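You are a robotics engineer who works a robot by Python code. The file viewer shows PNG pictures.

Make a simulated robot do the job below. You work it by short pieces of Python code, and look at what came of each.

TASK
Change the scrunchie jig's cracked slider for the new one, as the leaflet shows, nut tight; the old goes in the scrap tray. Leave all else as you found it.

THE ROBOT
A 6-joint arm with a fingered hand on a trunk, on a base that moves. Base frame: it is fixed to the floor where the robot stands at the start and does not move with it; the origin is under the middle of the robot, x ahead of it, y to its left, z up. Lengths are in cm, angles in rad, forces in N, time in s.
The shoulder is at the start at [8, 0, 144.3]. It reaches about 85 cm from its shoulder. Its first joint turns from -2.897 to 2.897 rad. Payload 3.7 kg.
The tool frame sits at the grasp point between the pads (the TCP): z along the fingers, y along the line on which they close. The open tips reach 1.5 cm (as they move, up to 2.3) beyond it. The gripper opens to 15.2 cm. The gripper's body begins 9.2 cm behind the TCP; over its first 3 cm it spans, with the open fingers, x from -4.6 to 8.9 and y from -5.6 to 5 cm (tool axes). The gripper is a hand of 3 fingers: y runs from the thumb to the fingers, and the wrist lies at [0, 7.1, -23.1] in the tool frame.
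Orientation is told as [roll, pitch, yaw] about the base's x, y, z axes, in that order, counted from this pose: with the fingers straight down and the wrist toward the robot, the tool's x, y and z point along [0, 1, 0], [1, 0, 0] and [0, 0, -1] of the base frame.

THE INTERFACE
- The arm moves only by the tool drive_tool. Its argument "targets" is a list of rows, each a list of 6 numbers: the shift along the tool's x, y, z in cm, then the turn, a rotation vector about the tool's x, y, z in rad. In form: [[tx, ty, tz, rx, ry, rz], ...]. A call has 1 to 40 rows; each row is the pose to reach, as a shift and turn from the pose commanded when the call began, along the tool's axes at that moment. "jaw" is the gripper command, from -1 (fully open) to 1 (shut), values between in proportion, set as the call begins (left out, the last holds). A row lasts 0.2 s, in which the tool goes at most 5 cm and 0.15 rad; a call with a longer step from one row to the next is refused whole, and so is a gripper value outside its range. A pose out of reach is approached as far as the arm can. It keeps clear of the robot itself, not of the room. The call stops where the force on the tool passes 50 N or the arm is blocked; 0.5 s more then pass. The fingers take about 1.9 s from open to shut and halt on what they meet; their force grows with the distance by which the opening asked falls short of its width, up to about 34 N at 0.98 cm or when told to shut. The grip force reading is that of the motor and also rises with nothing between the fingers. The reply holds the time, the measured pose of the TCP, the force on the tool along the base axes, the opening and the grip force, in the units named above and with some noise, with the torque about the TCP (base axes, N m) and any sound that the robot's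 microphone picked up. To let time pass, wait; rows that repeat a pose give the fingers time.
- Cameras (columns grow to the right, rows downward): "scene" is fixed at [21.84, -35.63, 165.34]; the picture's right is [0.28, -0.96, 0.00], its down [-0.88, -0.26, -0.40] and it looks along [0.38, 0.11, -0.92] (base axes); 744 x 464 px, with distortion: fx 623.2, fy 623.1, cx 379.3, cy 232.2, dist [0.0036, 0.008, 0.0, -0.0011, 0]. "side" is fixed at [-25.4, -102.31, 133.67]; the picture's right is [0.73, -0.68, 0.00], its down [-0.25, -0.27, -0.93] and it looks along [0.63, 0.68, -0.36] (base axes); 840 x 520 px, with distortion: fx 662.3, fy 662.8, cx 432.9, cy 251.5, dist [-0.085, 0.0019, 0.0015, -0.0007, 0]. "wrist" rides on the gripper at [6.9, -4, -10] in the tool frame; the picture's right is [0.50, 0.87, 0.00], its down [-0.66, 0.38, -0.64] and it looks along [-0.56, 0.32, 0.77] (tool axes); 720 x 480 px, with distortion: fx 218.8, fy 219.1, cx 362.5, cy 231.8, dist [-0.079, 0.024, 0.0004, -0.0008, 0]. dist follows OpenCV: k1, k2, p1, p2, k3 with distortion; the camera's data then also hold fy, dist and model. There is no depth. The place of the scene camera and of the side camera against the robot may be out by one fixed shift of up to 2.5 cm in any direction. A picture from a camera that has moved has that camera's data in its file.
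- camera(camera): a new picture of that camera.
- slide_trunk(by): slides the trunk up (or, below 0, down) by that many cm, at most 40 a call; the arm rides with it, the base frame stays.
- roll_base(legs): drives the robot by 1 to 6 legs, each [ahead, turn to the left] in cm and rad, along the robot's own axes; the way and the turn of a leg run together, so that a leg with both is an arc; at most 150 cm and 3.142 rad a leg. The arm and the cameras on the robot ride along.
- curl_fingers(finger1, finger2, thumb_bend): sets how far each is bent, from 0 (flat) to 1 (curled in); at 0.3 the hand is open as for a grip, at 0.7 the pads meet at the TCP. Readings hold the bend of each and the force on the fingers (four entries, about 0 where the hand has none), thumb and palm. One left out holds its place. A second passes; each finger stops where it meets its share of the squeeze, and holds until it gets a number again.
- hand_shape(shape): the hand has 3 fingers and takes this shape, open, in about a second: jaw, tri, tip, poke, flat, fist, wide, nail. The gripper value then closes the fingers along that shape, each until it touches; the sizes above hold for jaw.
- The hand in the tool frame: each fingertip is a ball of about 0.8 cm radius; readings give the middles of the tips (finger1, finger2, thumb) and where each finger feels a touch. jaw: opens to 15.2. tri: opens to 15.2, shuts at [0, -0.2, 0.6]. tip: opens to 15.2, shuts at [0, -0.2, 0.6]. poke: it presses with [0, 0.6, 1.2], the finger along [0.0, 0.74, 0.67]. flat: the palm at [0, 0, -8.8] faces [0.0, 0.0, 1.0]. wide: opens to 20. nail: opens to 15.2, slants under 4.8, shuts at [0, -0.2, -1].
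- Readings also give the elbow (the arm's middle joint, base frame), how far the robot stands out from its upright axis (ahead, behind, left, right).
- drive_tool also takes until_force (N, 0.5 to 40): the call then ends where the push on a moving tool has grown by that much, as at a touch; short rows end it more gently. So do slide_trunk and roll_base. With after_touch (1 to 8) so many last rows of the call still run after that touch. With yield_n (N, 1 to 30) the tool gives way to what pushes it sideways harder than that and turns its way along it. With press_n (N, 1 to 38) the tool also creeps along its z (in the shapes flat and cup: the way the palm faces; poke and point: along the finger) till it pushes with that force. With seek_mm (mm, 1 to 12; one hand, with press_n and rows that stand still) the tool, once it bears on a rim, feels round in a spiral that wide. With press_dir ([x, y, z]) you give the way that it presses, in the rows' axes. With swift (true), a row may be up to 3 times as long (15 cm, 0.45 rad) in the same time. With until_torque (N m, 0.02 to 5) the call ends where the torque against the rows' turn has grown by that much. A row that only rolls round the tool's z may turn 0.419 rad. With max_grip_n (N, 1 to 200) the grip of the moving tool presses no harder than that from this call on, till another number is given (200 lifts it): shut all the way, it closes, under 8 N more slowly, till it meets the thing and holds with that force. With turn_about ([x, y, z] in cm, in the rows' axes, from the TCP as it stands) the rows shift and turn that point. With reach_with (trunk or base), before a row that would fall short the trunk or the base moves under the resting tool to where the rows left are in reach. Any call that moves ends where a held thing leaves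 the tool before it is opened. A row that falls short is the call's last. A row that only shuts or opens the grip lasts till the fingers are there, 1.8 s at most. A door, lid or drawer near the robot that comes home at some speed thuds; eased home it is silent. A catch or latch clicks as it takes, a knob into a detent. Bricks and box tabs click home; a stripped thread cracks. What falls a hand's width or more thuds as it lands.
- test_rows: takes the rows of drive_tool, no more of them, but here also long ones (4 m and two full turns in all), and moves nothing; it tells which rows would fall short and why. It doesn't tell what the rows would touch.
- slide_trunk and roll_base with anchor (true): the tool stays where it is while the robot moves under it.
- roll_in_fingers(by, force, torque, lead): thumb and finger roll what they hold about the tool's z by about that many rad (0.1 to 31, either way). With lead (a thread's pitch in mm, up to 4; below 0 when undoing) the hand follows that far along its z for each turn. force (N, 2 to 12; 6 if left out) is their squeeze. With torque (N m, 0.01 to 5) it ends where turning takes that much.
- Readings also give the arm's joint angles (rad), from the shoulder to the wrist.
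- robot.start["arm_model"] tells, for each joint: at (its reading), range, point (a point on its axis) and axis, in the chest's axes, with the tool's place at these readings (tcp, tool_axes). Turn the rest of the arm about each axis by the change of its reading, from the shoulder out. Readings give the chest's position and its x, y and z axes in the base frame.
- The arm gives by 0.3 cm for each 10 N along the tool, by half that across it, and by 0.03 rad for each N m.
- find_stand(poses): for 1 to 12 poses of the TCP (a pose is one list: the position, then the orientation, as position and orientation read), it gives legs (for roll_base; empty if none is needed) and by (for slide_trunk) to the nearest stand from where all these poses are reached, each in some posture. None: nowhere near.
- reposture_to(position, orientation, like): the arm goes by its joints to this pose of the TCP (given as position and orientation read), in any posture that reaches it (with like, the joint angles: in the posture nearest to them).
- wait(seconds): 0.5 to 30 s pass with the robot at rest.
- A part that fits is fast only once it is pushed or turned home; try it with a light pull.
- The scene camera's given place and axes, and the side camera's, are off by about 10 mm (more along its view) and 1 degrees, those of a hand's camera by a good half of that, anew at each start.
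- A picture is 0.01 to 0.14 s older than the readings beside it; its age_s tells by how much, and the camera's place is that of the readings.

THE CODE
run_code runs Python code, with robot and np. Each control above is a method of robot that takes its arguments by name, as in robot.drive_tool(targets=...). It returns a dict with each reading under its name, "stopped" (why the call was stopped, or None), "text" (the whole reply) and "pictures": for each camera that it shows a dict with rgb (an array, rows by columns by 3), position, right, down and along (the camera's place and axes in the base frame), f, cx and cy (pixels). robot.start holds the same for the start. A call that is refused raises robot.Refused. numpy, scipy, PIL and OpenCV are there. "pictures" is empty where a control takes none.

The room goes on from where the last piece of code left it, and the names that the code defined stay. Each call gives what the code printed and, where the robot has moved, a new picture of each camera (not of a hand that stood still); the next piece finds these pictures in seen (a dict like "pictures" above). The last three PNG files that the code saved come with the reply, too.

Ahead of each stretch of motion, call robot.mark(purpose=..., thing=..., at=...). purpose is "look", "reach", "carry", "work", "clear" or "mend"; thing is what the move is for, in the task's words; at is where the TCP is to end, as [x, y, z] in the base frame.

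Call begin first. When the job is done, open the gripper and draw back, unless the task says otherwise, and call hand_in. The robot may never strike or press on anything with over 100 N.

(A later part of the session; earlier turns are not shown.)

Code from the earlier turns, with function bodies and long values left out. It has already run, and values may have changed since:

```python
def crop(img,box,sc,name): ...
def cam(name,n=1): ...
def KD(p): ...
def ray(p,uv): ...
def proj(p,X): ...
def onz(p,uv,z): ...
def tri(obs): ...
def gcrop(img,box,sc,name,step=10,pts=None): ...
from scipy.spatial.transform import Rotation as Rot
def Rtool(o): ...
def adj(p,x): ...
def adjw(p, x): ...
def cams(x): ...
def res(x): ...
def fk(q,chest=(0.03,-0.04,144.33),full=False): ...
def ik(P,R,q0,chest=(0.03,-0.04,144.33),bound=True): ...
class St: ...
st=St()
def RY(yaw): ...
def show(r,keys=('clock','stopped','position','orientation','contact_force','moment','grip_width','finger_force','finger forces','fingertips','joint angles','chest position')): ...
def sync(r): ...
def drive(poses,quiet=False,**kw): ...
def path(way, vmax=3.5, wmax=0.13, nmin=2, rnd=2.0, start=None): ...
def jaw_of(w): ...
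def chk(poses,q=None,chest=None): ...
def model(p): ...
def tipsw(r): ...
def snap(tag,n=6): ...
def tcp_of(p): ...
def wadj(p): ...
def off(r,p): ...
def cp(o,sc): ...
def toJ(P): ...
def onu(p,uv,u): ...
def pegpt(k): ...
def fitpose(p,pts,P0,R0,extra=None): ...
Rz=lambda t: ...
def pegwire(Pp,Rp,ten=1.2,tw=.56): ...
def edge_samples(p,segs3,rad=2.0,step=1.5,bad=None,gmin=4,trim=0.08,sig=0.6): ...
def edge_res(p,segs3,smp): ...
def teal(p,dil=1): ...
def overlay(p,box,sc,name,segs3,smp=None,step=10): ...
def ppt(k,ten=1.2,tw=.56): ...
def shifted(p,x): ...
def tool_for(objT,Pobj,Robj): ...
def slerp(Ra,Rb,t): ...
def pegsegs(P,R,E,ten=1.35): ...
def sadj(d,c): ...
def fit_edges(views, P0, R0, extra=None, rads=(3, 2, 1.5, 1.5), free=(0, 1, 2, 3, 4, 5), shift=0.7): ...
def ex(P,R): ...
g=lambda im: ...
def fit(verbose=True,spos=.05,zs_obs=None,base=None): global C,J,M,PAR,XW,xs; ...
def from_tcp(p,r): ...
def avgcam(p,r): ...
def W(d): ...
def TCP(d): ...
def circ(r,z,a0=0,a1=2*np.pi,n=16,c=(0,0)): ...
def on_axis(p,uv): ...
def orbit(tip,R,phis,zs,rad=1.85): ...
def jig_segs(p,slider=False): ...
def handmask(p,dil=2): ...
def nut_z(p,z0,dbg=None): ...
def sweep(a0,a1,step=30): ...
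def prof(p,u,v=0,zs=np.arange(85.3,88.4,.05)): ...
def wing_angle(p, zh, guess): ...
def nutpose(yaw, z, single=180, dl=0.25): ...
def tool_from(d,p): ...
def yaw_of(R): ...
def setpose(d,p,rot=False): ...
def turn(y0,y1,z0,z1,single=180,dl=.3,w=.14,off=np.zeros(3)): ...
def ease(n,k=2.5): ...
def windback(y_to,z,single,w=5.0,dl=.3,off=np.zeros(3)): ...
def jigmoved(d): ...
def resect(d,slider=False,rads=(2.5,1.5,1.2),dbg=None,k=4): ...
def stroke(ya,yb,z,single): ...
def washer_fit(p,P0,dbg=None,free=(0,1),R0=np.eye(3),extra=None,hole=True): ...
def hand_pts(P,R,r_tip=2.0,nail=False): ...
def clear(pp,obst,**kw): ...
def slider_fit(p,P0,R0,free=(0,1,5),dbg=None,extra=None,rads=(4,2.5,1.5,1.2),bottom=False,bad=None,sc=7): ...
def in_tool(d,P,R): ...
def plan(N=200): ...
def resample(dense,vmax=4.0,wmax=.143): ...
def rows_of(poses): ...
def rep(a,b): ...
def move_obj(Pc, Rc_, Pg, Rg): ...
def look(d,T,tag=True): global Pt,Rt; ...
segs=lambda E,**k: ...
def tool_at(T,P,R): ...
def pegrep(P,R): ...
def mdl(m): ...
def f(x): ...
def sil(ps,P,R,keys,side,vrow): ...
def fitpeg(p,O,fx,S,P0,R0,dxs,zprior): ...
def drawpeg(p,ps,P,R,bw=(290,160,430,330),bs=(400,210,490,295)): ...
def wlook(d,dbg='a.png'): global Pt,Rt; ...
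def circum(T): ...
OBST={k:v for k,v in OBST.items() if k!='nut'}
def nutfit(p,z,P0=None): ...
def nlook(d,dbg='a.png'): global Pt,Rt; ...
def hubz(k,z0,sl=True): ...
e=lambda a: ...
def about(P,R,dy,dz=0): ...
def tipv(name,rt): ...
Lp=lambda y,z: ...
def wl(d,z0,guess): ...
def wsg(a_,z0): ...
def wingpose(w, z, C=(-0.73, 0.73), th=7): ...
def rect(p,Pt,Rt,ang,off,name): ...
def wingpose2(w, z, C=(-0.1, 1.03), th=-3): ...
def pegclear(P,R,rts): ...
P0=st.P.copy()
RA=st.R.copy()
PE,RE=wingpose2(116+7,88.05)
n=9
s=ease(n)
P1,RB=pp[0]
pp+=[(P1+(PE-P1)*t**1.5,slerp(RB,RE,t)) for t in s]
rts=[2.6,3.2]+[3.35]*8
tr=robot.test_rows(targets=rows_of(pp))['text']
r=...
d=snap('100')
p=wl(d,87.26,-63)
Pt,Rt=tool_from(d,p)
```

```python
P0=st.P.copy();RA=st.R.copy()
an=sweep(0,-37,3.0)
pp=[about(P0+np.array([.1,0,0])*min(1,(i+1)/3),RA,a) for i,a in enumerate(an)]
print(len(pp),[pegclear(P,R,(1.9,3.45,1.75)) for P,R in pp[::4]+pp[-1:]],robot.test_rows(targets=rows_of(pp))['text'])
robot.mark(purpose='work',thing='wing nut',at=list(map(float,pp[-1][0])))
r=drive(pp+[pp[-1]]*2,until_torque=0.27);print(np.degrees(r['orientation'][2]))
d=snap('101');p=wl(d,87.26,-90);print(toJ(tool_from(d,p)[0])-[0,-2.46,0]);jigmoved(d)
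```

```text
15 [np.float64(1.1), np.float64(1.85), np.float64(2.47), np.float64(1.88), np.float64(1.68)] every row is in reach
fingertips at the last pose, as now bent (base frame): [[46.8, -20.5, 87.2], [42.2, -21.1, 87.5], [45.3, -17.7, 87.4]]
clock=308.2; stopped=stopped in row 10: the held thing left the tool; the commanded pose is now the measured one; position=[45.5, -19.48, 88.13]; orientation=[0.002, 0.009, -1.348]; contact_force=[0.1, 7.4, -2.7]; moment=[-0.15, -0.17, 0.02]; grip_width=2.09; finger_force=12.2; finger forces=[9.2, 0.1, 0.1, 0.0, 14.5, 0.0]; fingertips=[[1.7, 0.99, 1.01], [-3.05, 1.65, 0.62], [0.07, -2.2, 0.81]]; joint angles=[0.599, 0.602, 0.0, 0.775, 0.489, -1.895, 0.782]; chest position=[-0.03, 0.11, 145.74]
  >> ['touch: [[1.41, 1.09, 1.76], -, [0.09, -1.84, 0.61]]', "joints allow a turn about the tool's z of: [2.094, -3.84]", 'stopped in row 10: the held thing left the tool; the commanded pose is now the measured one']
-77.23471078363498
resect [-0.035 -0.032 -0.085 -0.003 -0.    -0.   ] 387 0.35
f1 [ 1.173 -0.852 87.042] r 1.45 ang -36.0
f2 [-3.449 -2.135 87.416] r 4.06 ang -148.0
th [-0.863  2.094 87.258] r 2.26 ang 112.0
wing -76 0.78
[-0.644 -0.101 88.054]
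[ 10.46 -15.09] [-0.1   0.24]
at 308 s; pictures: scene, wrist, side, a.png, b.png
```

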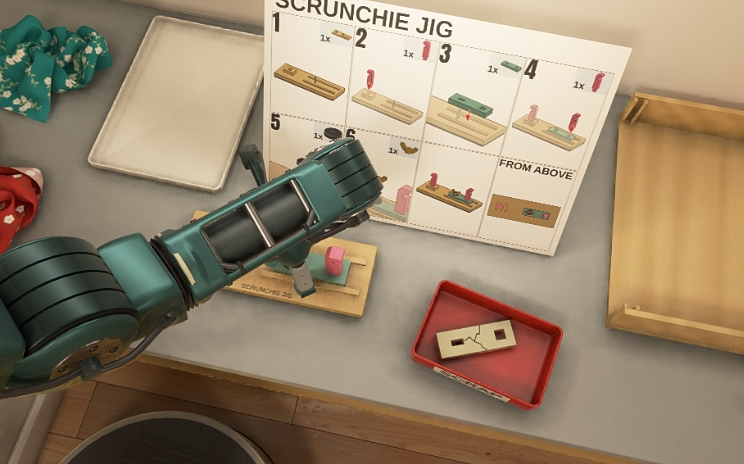

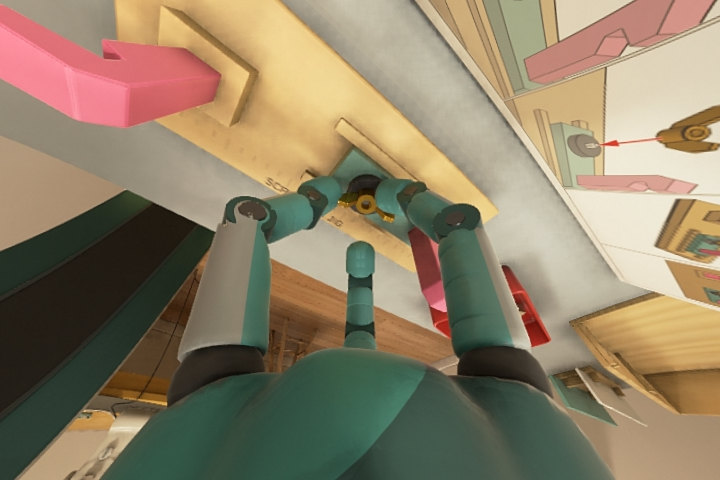

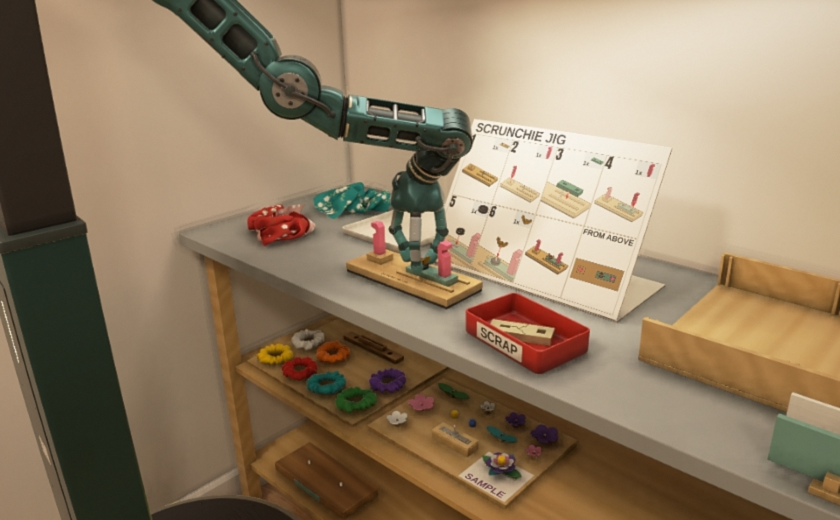

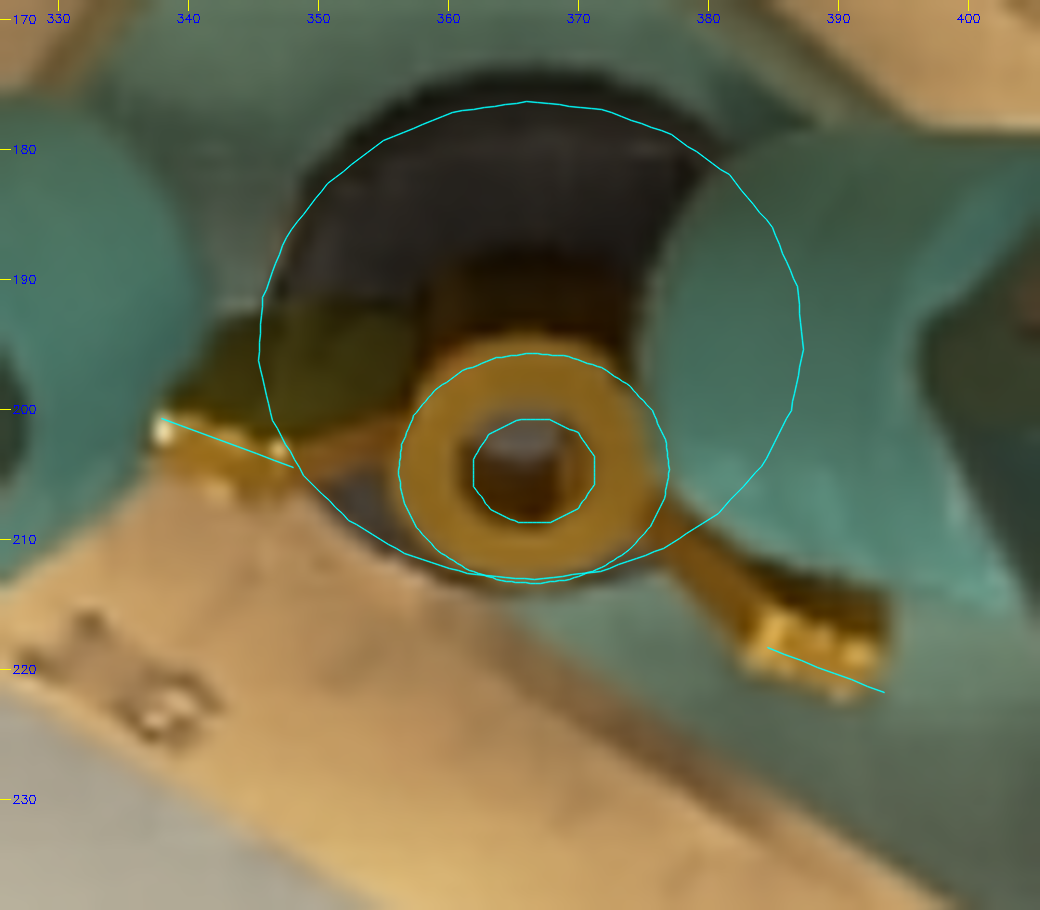

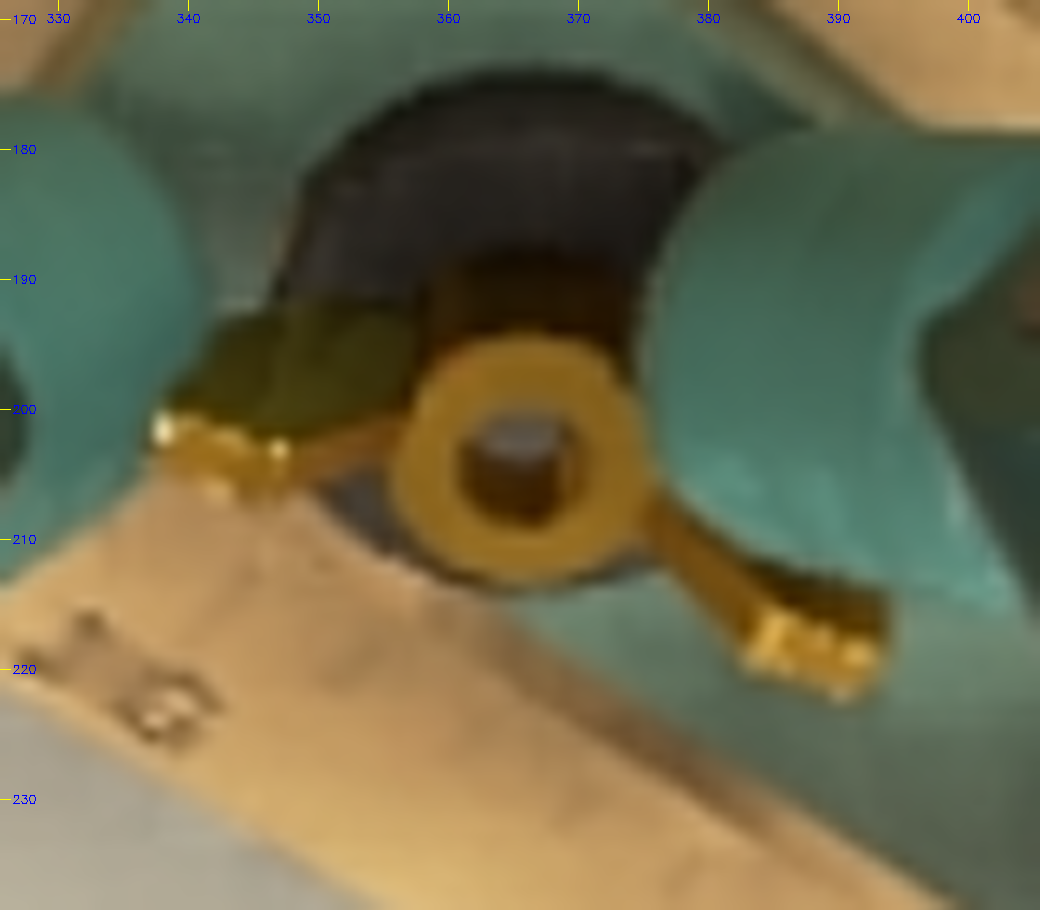

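```python
Pt,Rt=tool_from(d,p);st.P=0.5*(st.P+Pt)
def thumbpose(w,a_n,th,z,r1=2.25):
    C=np.array(a_n)-r1*np.array([np.cos(np.radians(th)),np.sin(np.radians(th))]);return wingpose2(w,z,C,th)
WB=104.5
pp=[thumbpose(WB,an_,th_,z_) for an_,th_,z_ in (((2.45,.45),-6,88.12),((2.45,.62),-2,88.16),((2.35,1.0),4,88.2),((1.95,1.22),10,88.2),((1.5,1.22),13,88.2),((1.3,1.12),12,88.2),((1.28,1.0),11,88.2))]
print([pegclear(P,R,(2.25,2.25,2.25)) for P,R in pp],robot.test_rows(targets=rows_of(pp))['text'],np.round(rows_of(pp),2)[0])
robot.mark(purpose='mend',thing='wing nut',at=list(map(float,pp[-1][0])))
r=drive(pp,jaw=jaw_of(2.85))
d=snap('102');p=wl(d,87.26,-76);Pt,Rt=tool_from(d,p);print(toJ(Pt)-[0,-2.46,0],toJ(st.P)-[0,-2.46,0],r['bend']);jigmoved(d)
```

```text
[np.float64(2.71), np.float64(2.48), np.float64(2.11), np.float64(1.43), np.float64(0.85), np.float64(0.71), np.float64(0.7)] every row is in reach
fingertips at the last pose, as now bent (base frame): [[47.8, -20.7, 87.3], [44.2, -23.7, 87.7], [44.7, -18.8, 87.5]] [-0.1  -0.14 -0.03 -0.01 -0.   -0.02]
clock=310.1; stopped=None; position=[45.73, -20.61, 88.32]; orientation=[0.0, 0.0, -1.029]; contact_force=[-0.2, 0.0, -0.2]; moment=[0.02, 0.0, -0.02]; grip_width=2.9; finger_force=0.0; finger forces=[0.1, 0.0, 0.0, 0.0, 0.0, 0.1]; fingertips=[[2.05, 1.2, 0.58], [-2.01, 1.19, 0.52], [0.0, -2.38, 0.58]]; joint angles=[0.574, 0.735, 0.0, 0.525, 0.302, -1.89, 0.457]; chest position=[-0.07, -0.04, 145.71]
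  >> ["joints allow a turn about the tool's z of: [2.443, -0.873]"]
resect [-0.016  0.111  0.008  0.    -0.    -0.002] 431 0.35
f1 [ 1.92  -1.34  87.702] r 2.34 ang -35.0
f2 [-1.741 -3.095 87.761] r 3.55 ang -119.0
th [-1.482  0.993 87.695] r 1.78 ang 146.0
wing -74 0.91
[-0.448 -1.149 88.279] [-0.32  -1.041 88.2  ] [0.62, 0.62, 0.62]
[-0.7  -1.24] [1.73 0.33]
at 310 s; pictures: scene, wrist, side, a.png, b.png
```

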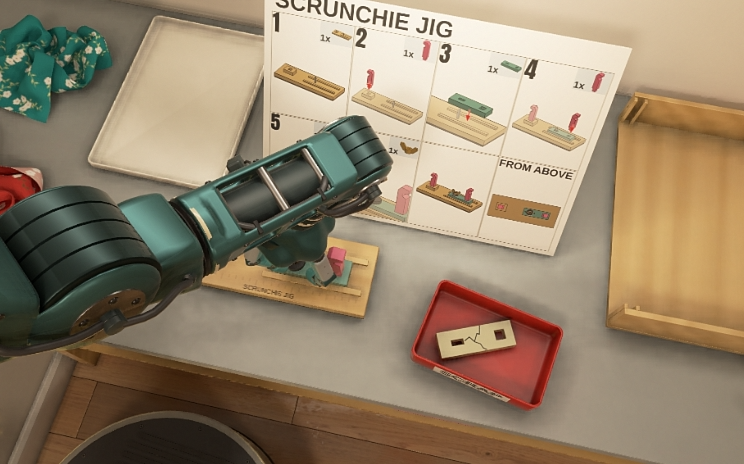

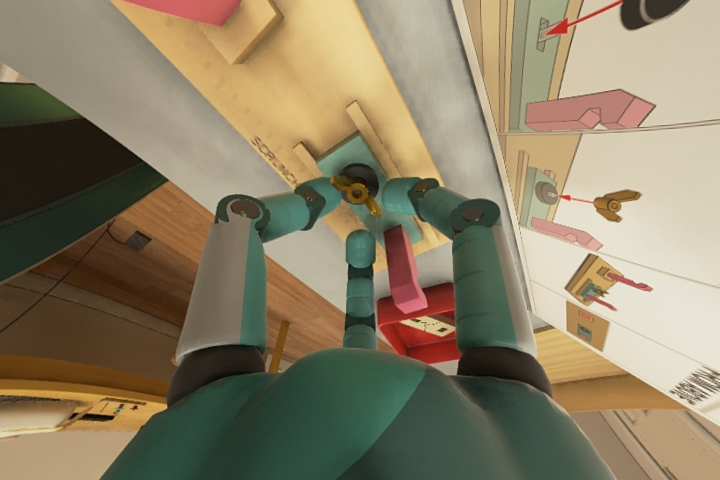

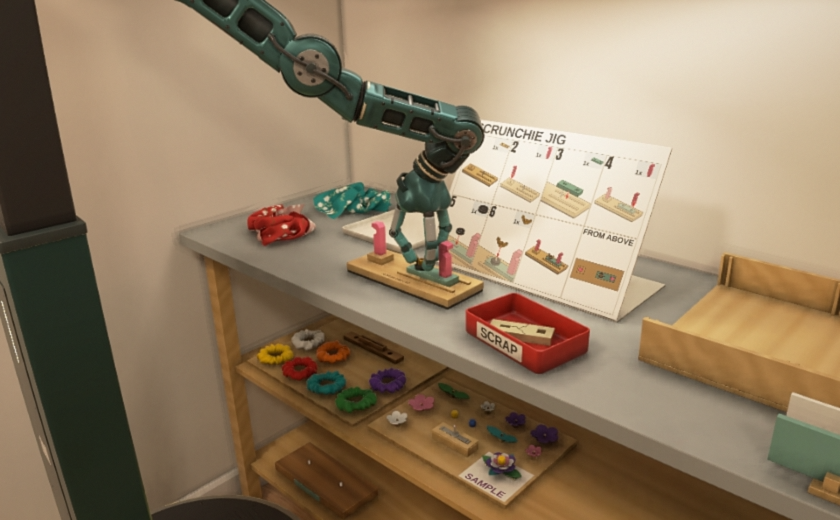

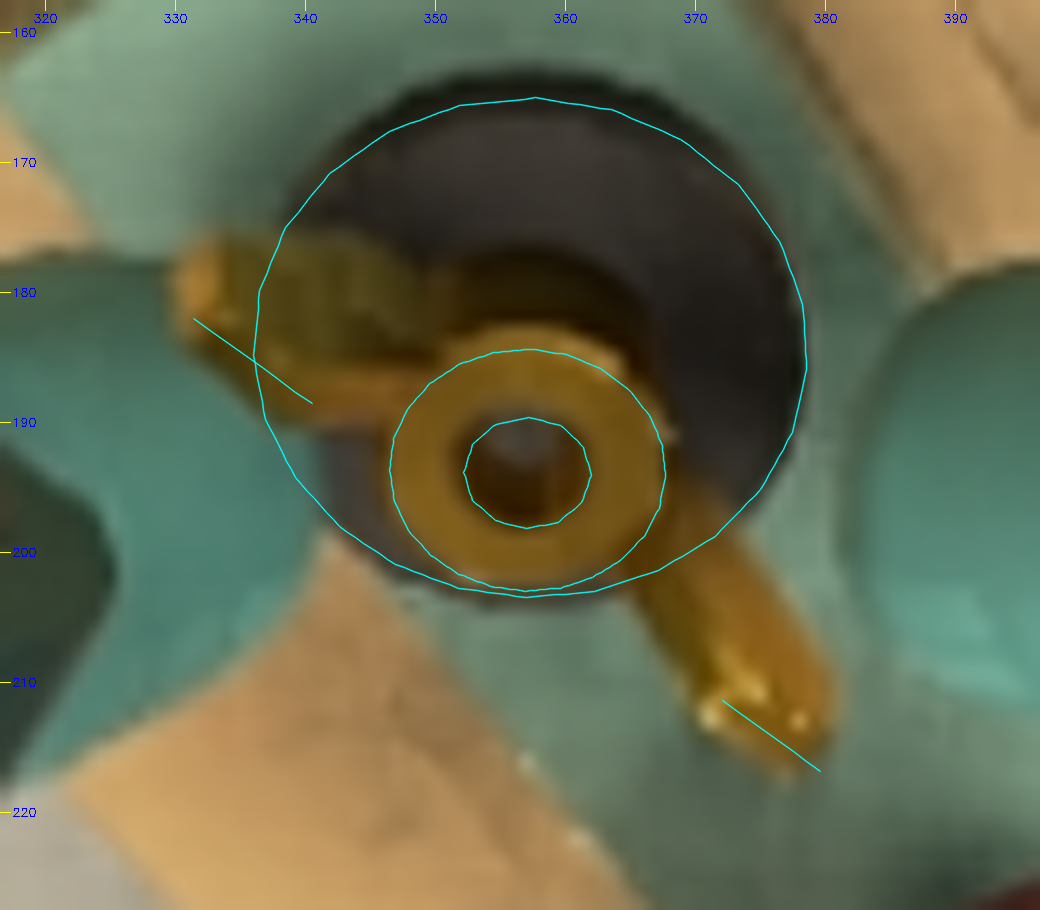

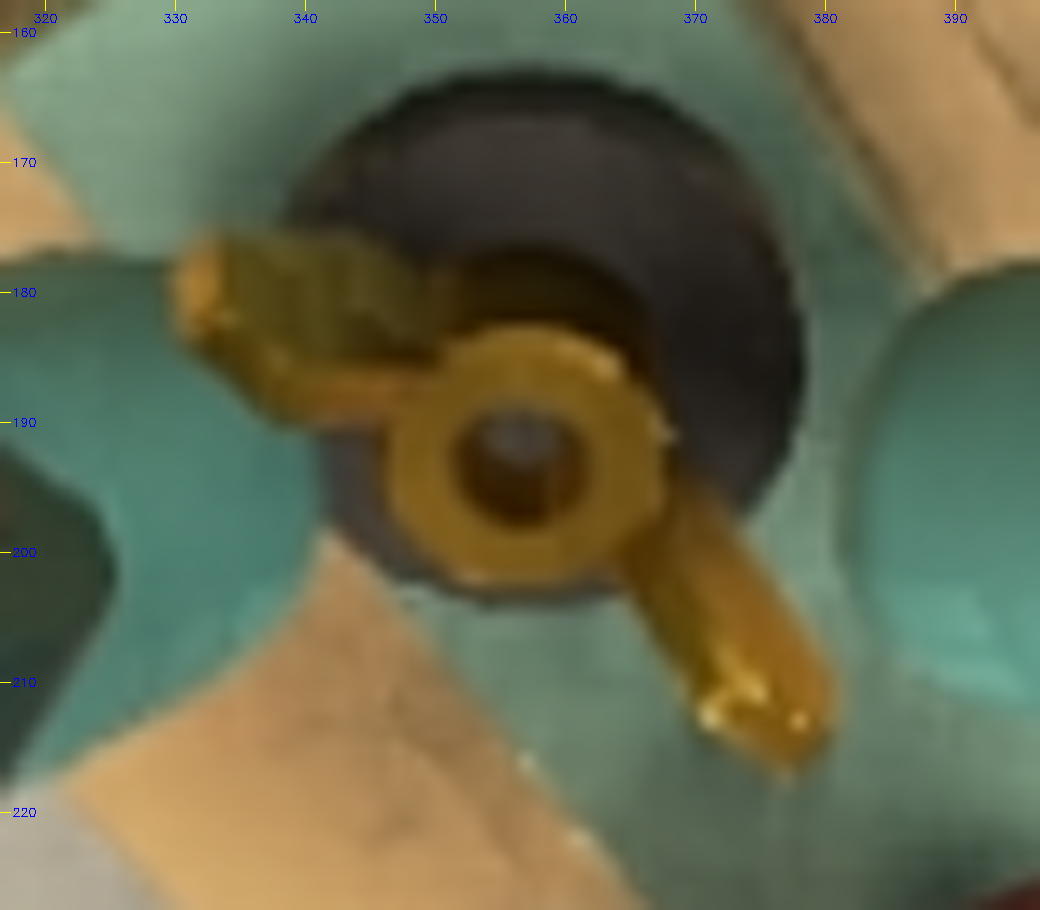

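```python
st.P=Pt.copy();st.R=RY(yaw_of(Rt)[2])
WB=105.5
pp=[thumbpose(WB,(1.3,1.0),10.5,88.2,2.12)]*3
robot.mark(purpose='work',thing='wing nut',at=list(map(float,pp[-1][0])))
r=drive(pp)
r=robot.curl_fingers(thumb_bend=0.632,finger1=0.70);st.r=r;show(r);print(r['bend'])
d=snap('103');p=wl(d,87.26,-76);Pt,Rt=tool_from(d,p);print(toJ(Pt)-[0,-2.46,0],toJ(st.P)-[0,-2.46,0]);jigmoved(d)
```

```text
clock=311.0; stopped=None; position=[45.87, -20.52, 88.28]; orientation=[0.0, -0.002, -1.029]; contact_force=[-0.4, -0.1, -0.4]; moment=[-0.01, 0.01, -0.01]; grip_width=2.89; finger_force=0.1; finger forces=[0.0, 0.0, 0.0, 0.0, 0.5, 0.0]; fingertips=[[2.05, 1.2, 0.58], [-2.01, 1.19, 0.52], [0.0, -2.38, 0.58]]; joint angles=[0.569, 0.728, 0.0, 0.538, 0.305, -1.894, 0.464]; chest position=[-0.08, -0.04, 145.71]
  >> ['mean force: [-0.45, -0.34, -0.04]', 'touch: [-, -, [0.75, -2.17, 0.46]]', "joints allow a turn about the tool's z of: [2.443, -3.491]"]
clock=312.3; stopped=None; position=[46.02, -20.57, 88.34]; orientation=[0.001, -0.003, -1.027]; contact_force=[2.5, -0.1, -0.2]; moment=[0.01, -0.05, 0.1]; grip_width=1.6; finger_force=4.5; finger forces=[6.3, 0.1, 0.0, 0.1, 4.2, 0.1]; fingertips=[[1.17, 0.59, 0.7], [-2.01, 1.19, 0.52], [0.03, -2.33, 0.51]]; joint angles=[0.567, 0.73, 0.0, 0.538, 0.305, -1.894, 0.461]; chest position=[0.07, 0.02, 145.72]
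  >> ['mean force: [0.67, -0.12, 0.13]', 'touch: [[0.56, 0.54, 0.8], -, [0.58, -2.14, 0.39]]']
[0.67, 0.62, 0.61]
resect [-0.018  0.038 -0.09  -0.    -0.001 -0.002] 425 0.37
f1 [ 1.134 -1.155 87.561] r 1.62 ang -46.0
f2 [-1.466 -3.083 87.737] r 3.41 ang -115.0
th [-1.168  0.975 87.737] r 1.52 ang 140.0
wing -79 0.28
[-0.179 -1.133 88.256] [-0.382 -0.919 88.2  ]
[-255.51 -188.09] [1.74 0.3 ]
at 312 s; pictures: scene, wrist, side, a.png, b.png
```

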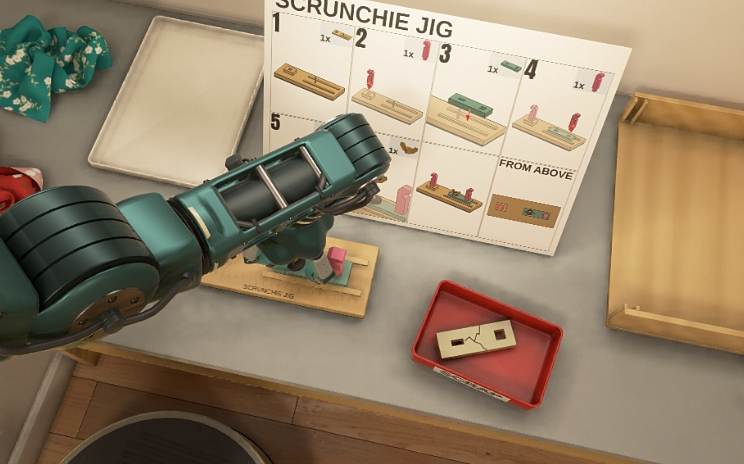

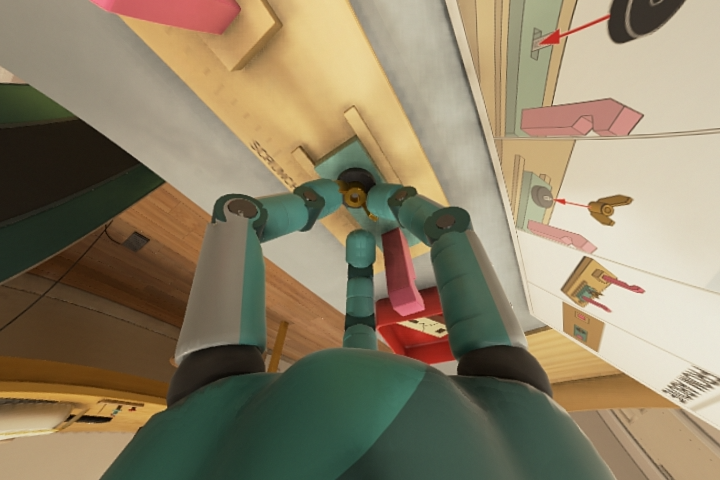

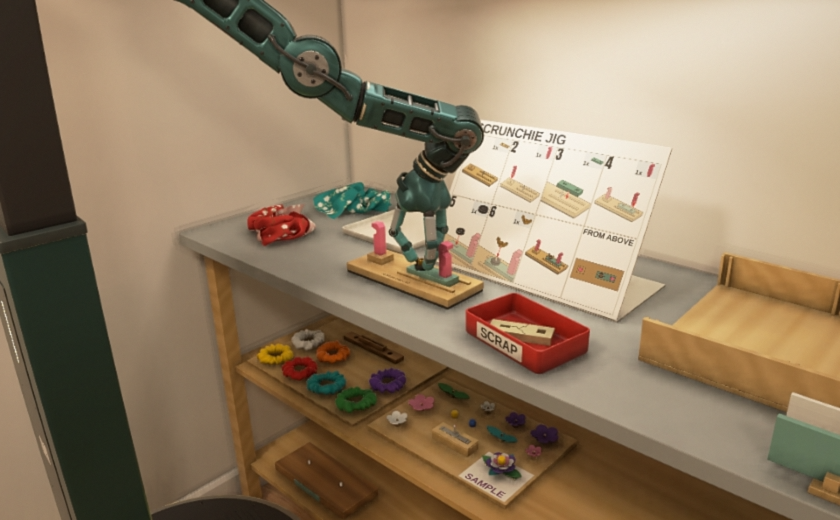

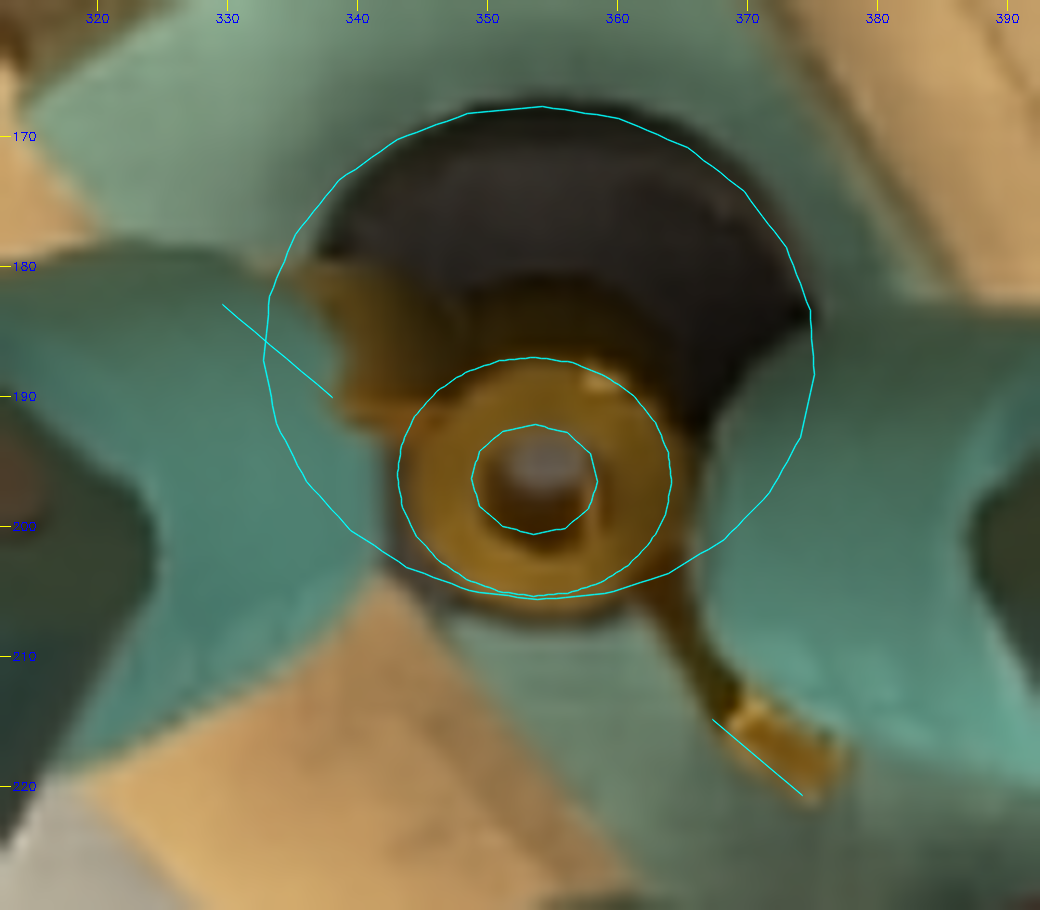

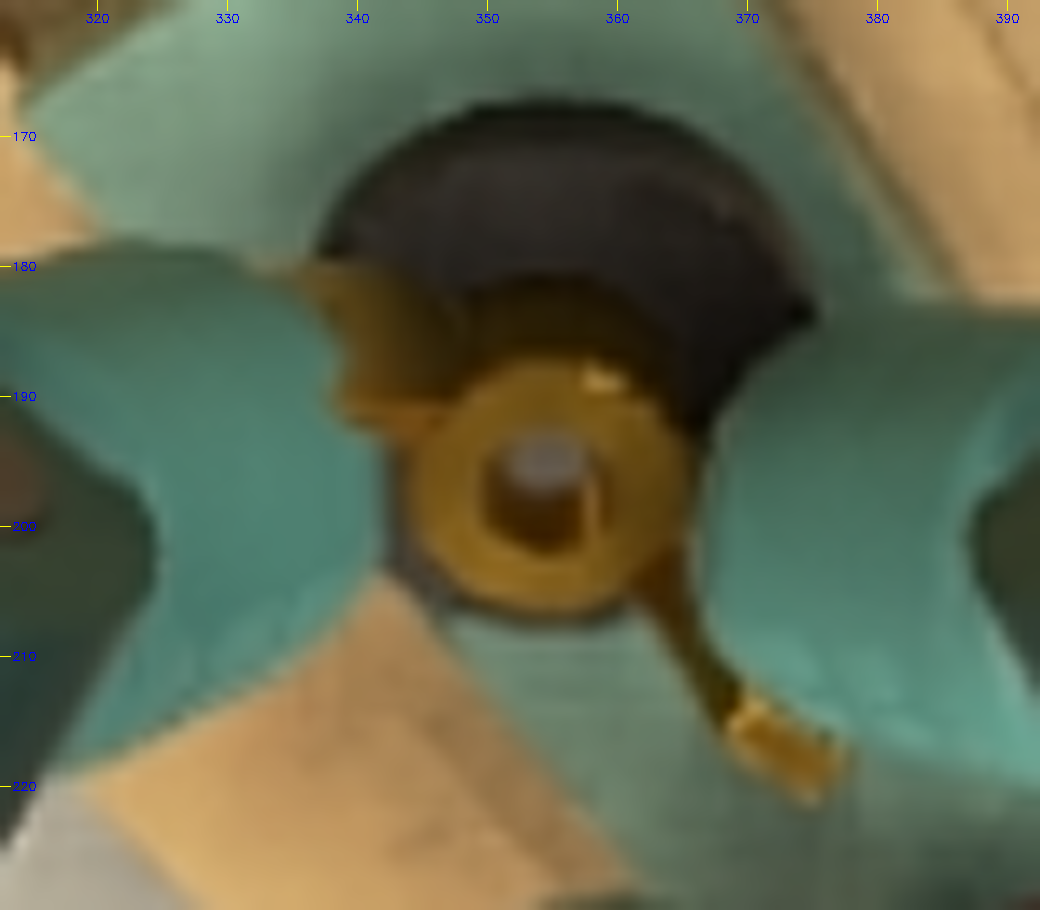

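```python
st.P=0.5*(st.P+Pt);P0=st.P.copy();RA=st.R.copy()
an=sweep(0,-24,2.6)
pp=[about(P0,RA,a,-.06*min(1,(i+1)/3)) for i,a in enumerate(an)]
print(len(pp),[pegclear(P,R,(1.3,2.35,2.35)) for P,R in pp[::4]+pp[-1:]],robot.test_rows(targets=rows_of(pp))['text'])
robot.mark(purpose='work',thing='wing nut',at=list(map(float,pp[-1][0])))
r=drive(pp+[pp[-1]]*2,until_torque=0.25);print(np.degrees(r['orientation'][2]))
d=snap('104');p=wl(d,87.26,-90);print(toJ(tool_from(d,p)[0])-[0,-2.46,0]);jigmoved(d)
```

```text
12 [np.float64(0.71), np.float64(1.37), np.float64(1.99), np.float64(1.81)] every row is in reach
fingertips at the last pose, as now bent (base frame): [[46.7, -20.7, 87.4], [43.7, -21.7, 87.6], [45.2, -18.0, 87.6]]
clock=316.3; stopped=stopped in row 11: the torque grew by the amount asked; the commanded pose is now the measured one; position=[45.6, -20.33, 88.33]; orientation=[0.004, -0.008, -1.383]; contact_force=[-1.4, -1.0, -0.2]; moment=[-0.03, -0.06, 0.31]; grip_width=1.72; finger_force=10.0; finger forces=[9.5, 0.0, 0.0, 0.0, 11.0, 0.1]; fingertips=[[1.46, 0.8, 1.03], [-2.01, 1.19, 0.52], [-0.05, -2.12, 0.66]]; joint angles=[0.609, 0.597, 0.0, 0.799, 0.49, -1.888, 0.808]; chest position=[-0.09, -0.05, 145.8]
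  >> ['touch: [[0.81, 0.8, 1.01], -, [0.58, -2.24, 0.4]]', "joints allow a turn about the tool's z of: [2.094, -3.84]", 'stopped in row 11: the torque grew by the amount asked; the commanded pose is now the measured one']
-79.24006306659285
resect [-0.039  0.015 -0.043 -0.     0.    -0.002] 399 0.35
f1 [ 0.857 -1.601 87.279] r 1.82 ang -62.0
f2 [-2.561 -2.32  87.782] r 3.46 ang -138.0
th [-0.929  1.162 87.62 ] r 1.49 ang 129.0
wing -90 0.31
[-0.677 -0.937 88.298]
[  7.01 -14.23] [1.65 0.3 ]
at 316 s; pictures: scene, wrist, side, a.png, b.png
```

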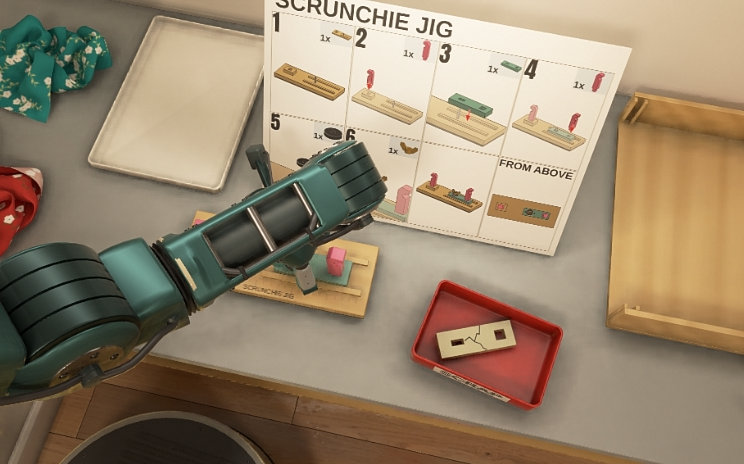

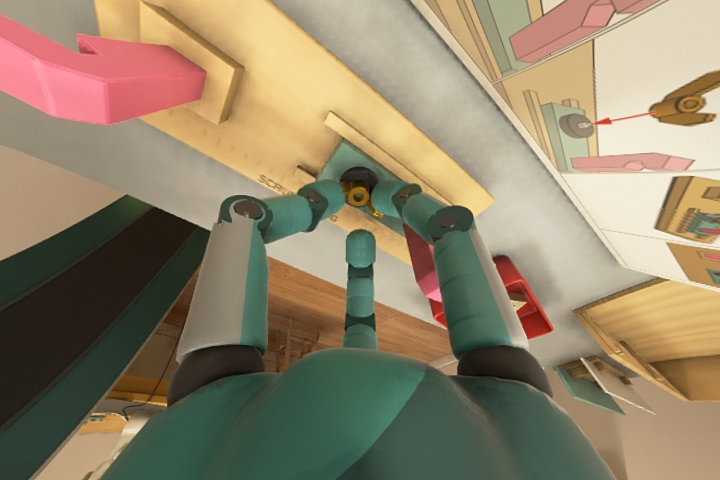

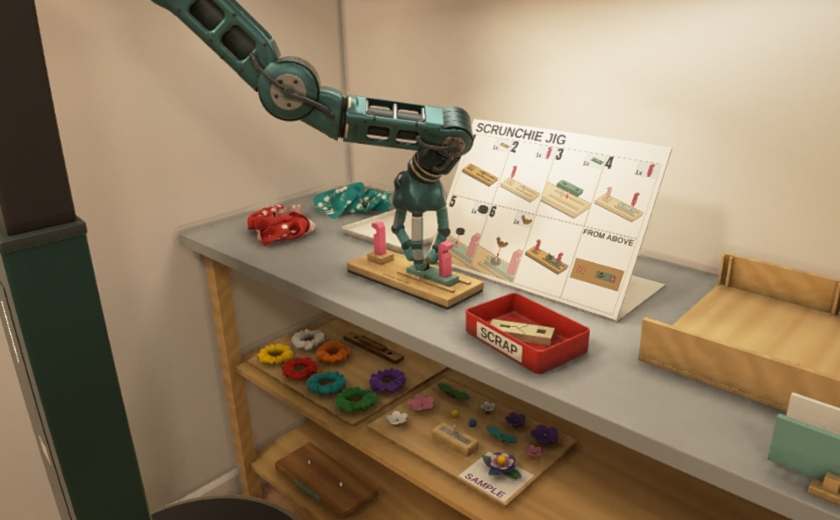

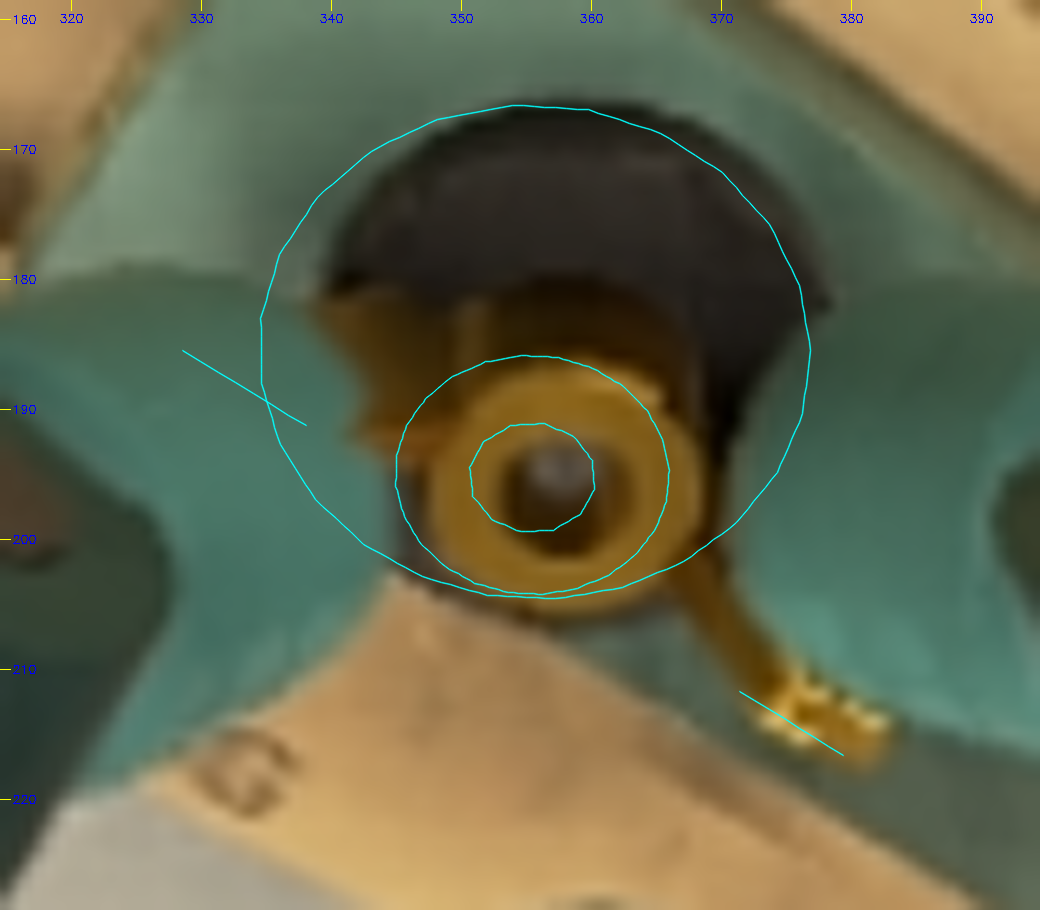

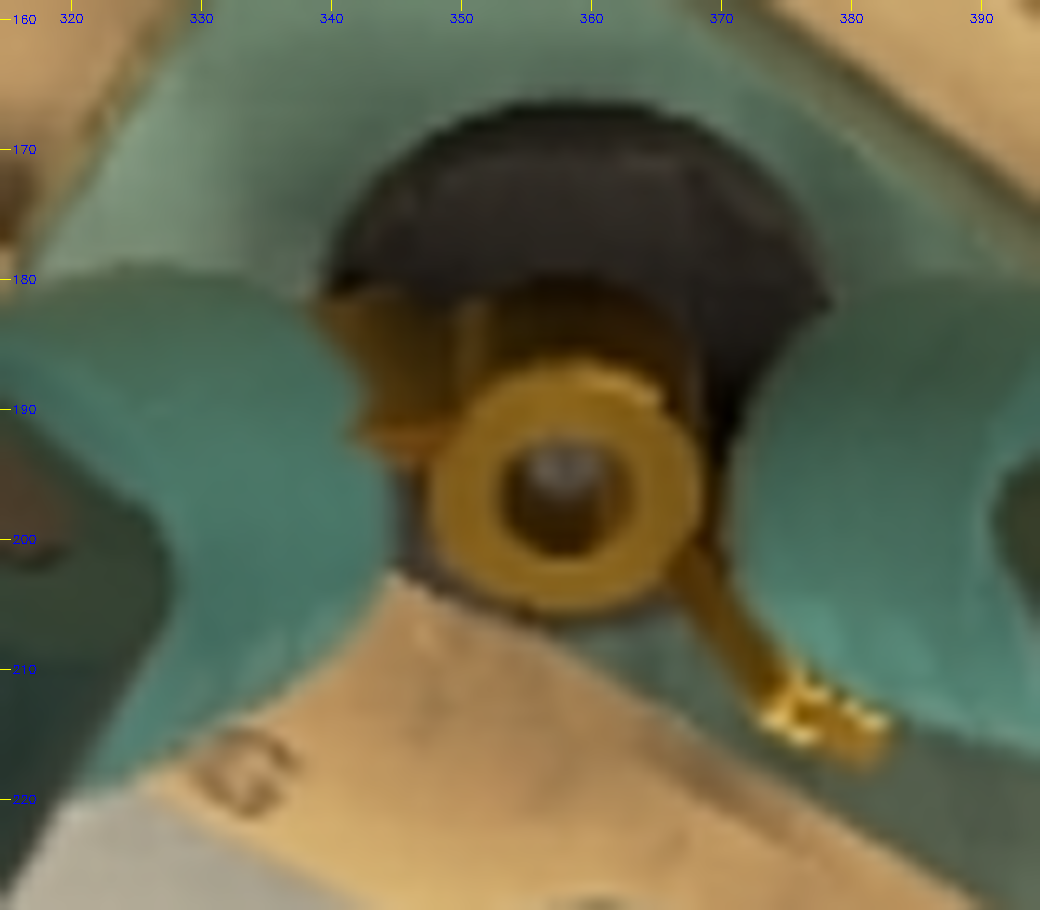

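```python
Pt,Rt=tool_from(d,p)
print(st.P,Pt)
P0=st.P.copy();RA=st.R.copy()
def lean(yaw,pitch): return Rot.from_rotvec([0,np.radians(pitch),0]).as_matrix()@RY(np.radians(yaw))
q0=np.array(r['joint angles']);ch=np.array(r['chest position'])
for yaw,pitch in((-80,0),(-100,0),(-115,0),(-130,0),(-80,-15),(-90,-20),(-90,-30),(-80,15)):
    out=[]
    for P in (P0+[.3,.9,3],P0+[.3,1.5,8],np.array([40,-10,102.])):
        q,e_=ik(P,lean(yaw,pitch),q0,ch,bound=False);out.append((round(q[5],2),round(q[3],2)))
    print(yaw,pitch,[tuple(map(float,o)) for o in out])
```

```text
[ 45.6  -20.33  88.33] [ 45.466 -20.349  88.298]
-80 0 [(-2.0, 0.97), (-2.17, 1.2), (-2.39, 1.83)]
-100 0 [(-1.87, 1.11), (-2.02, 1.32), (-2.21, 1.92)]
-115 0 [(-1.75, 1.22), (-1.89, 1.42), (-2.07, 1.99)]
-130 0 [(-1.61, 1.32), (-1.75, 1.51), (-1.93, 2.06)]
-80 -15 [(-1.96, 1.26), (-2.1, 1.46), (-2.28, 2.02)]
-90 -20 [(-1.86, 1.34), (-1.99, 1.54), (-2.13, 2.09)]
-90 -30 [(-1.79, 1.4), (-1.91, 1.6), (-2.03, 2.14)]
-80 15 [(-1.8, 0.24), (-2.13, 0.74), (-2.46, 1.57)]
at 316 s; pictures: none, as the robot has not moved
```

```python
dJ=np.array([.03,-.22,0])   # the jig's small shift
Q1=about(P0,RA,np.radians(3))
way=[(P0+[.3,.6,2.0],RY(np.radians(-82))),(P0+[.4,1.6,5.0],RY(np.radians(-104))),(P0+[0,2.6,8.2],RY(np.radians(-124)))]
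pp=[Q1,(Q1[0]+[.1,.1,.15],Q1[1])]
pp+=path(way,vmax=2.0,wmax=.14,rnd=1.0,start=pp[-1])
print([float(pegclear(P-dJ,R,(3.3,)*3)) for P,R in pp],clear(pp,OBST,r_tip=3.3))
tr=robot.test_rows(targets=rows_of(pp))['text'];print(tr)
if 'every row is in reach' in tr and min(pegclear(P-dJ,R,(3.3,)*3) for P,R in pp)>.8:
    robot.mark(purpose='clear',thing='wing nut',at=list(map(float,pp[-1][0])))
    r=drive(pp,jaw=jaw_of(5.0))
    d=snap('105');jigmoved(d)
    gcrop(d['wrist']['rgb'],(270,110,500,260),5,'a.png',20);gcrop(d['side']['rgb'],(335,205,495,315),7,'b.png',20)
```

```text
[1.96, 1.97, 2.15, 2.52, 2.58, 2.39, 2.17, 2.45, 3.28, 3.96, 4.31] {'fixed peg': 3.7, 'hook peg': 1.6, 'leaflet': 7.4}
every row is in reach
fingertips at the last pose, as now bent (base frame): [[46.3, -19.1, 95.5], [43.3, -17.6, 95.9], [46.8, -16.0, 95.9]]
clock=318.7; stopped=None; position=[45.58, -17.75, 96.41]; orientation=[-0.004, -0.004, -2.172]; contact_force=[0.4, 1.1, -0.2]; moment=[0.0, 0.03, 0.0]; grip_width=5.08; finger_force=0.0; finger forces=[0.0, 0.0, 0.0, 0.0, 0.1, 0.0]; fingertips=[[2.92, 1.68, 0.56], [-2.93, 1.74, 0.59], [0.05, -3.43, 0.53]]; joint angles=[0.609, 0.353, 0.0, 1.527, 0.721, -1.815, 1.768]; chest position=[-0.04, -0.01, 145.8]
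  >> ["joints allow a turn about the tool's z of: [1.222, -0.349]"]
[-0.23  0.68] [1.78 0.26]
at 319 s; pictures: scene, wrist, side, a.png, b.png
```

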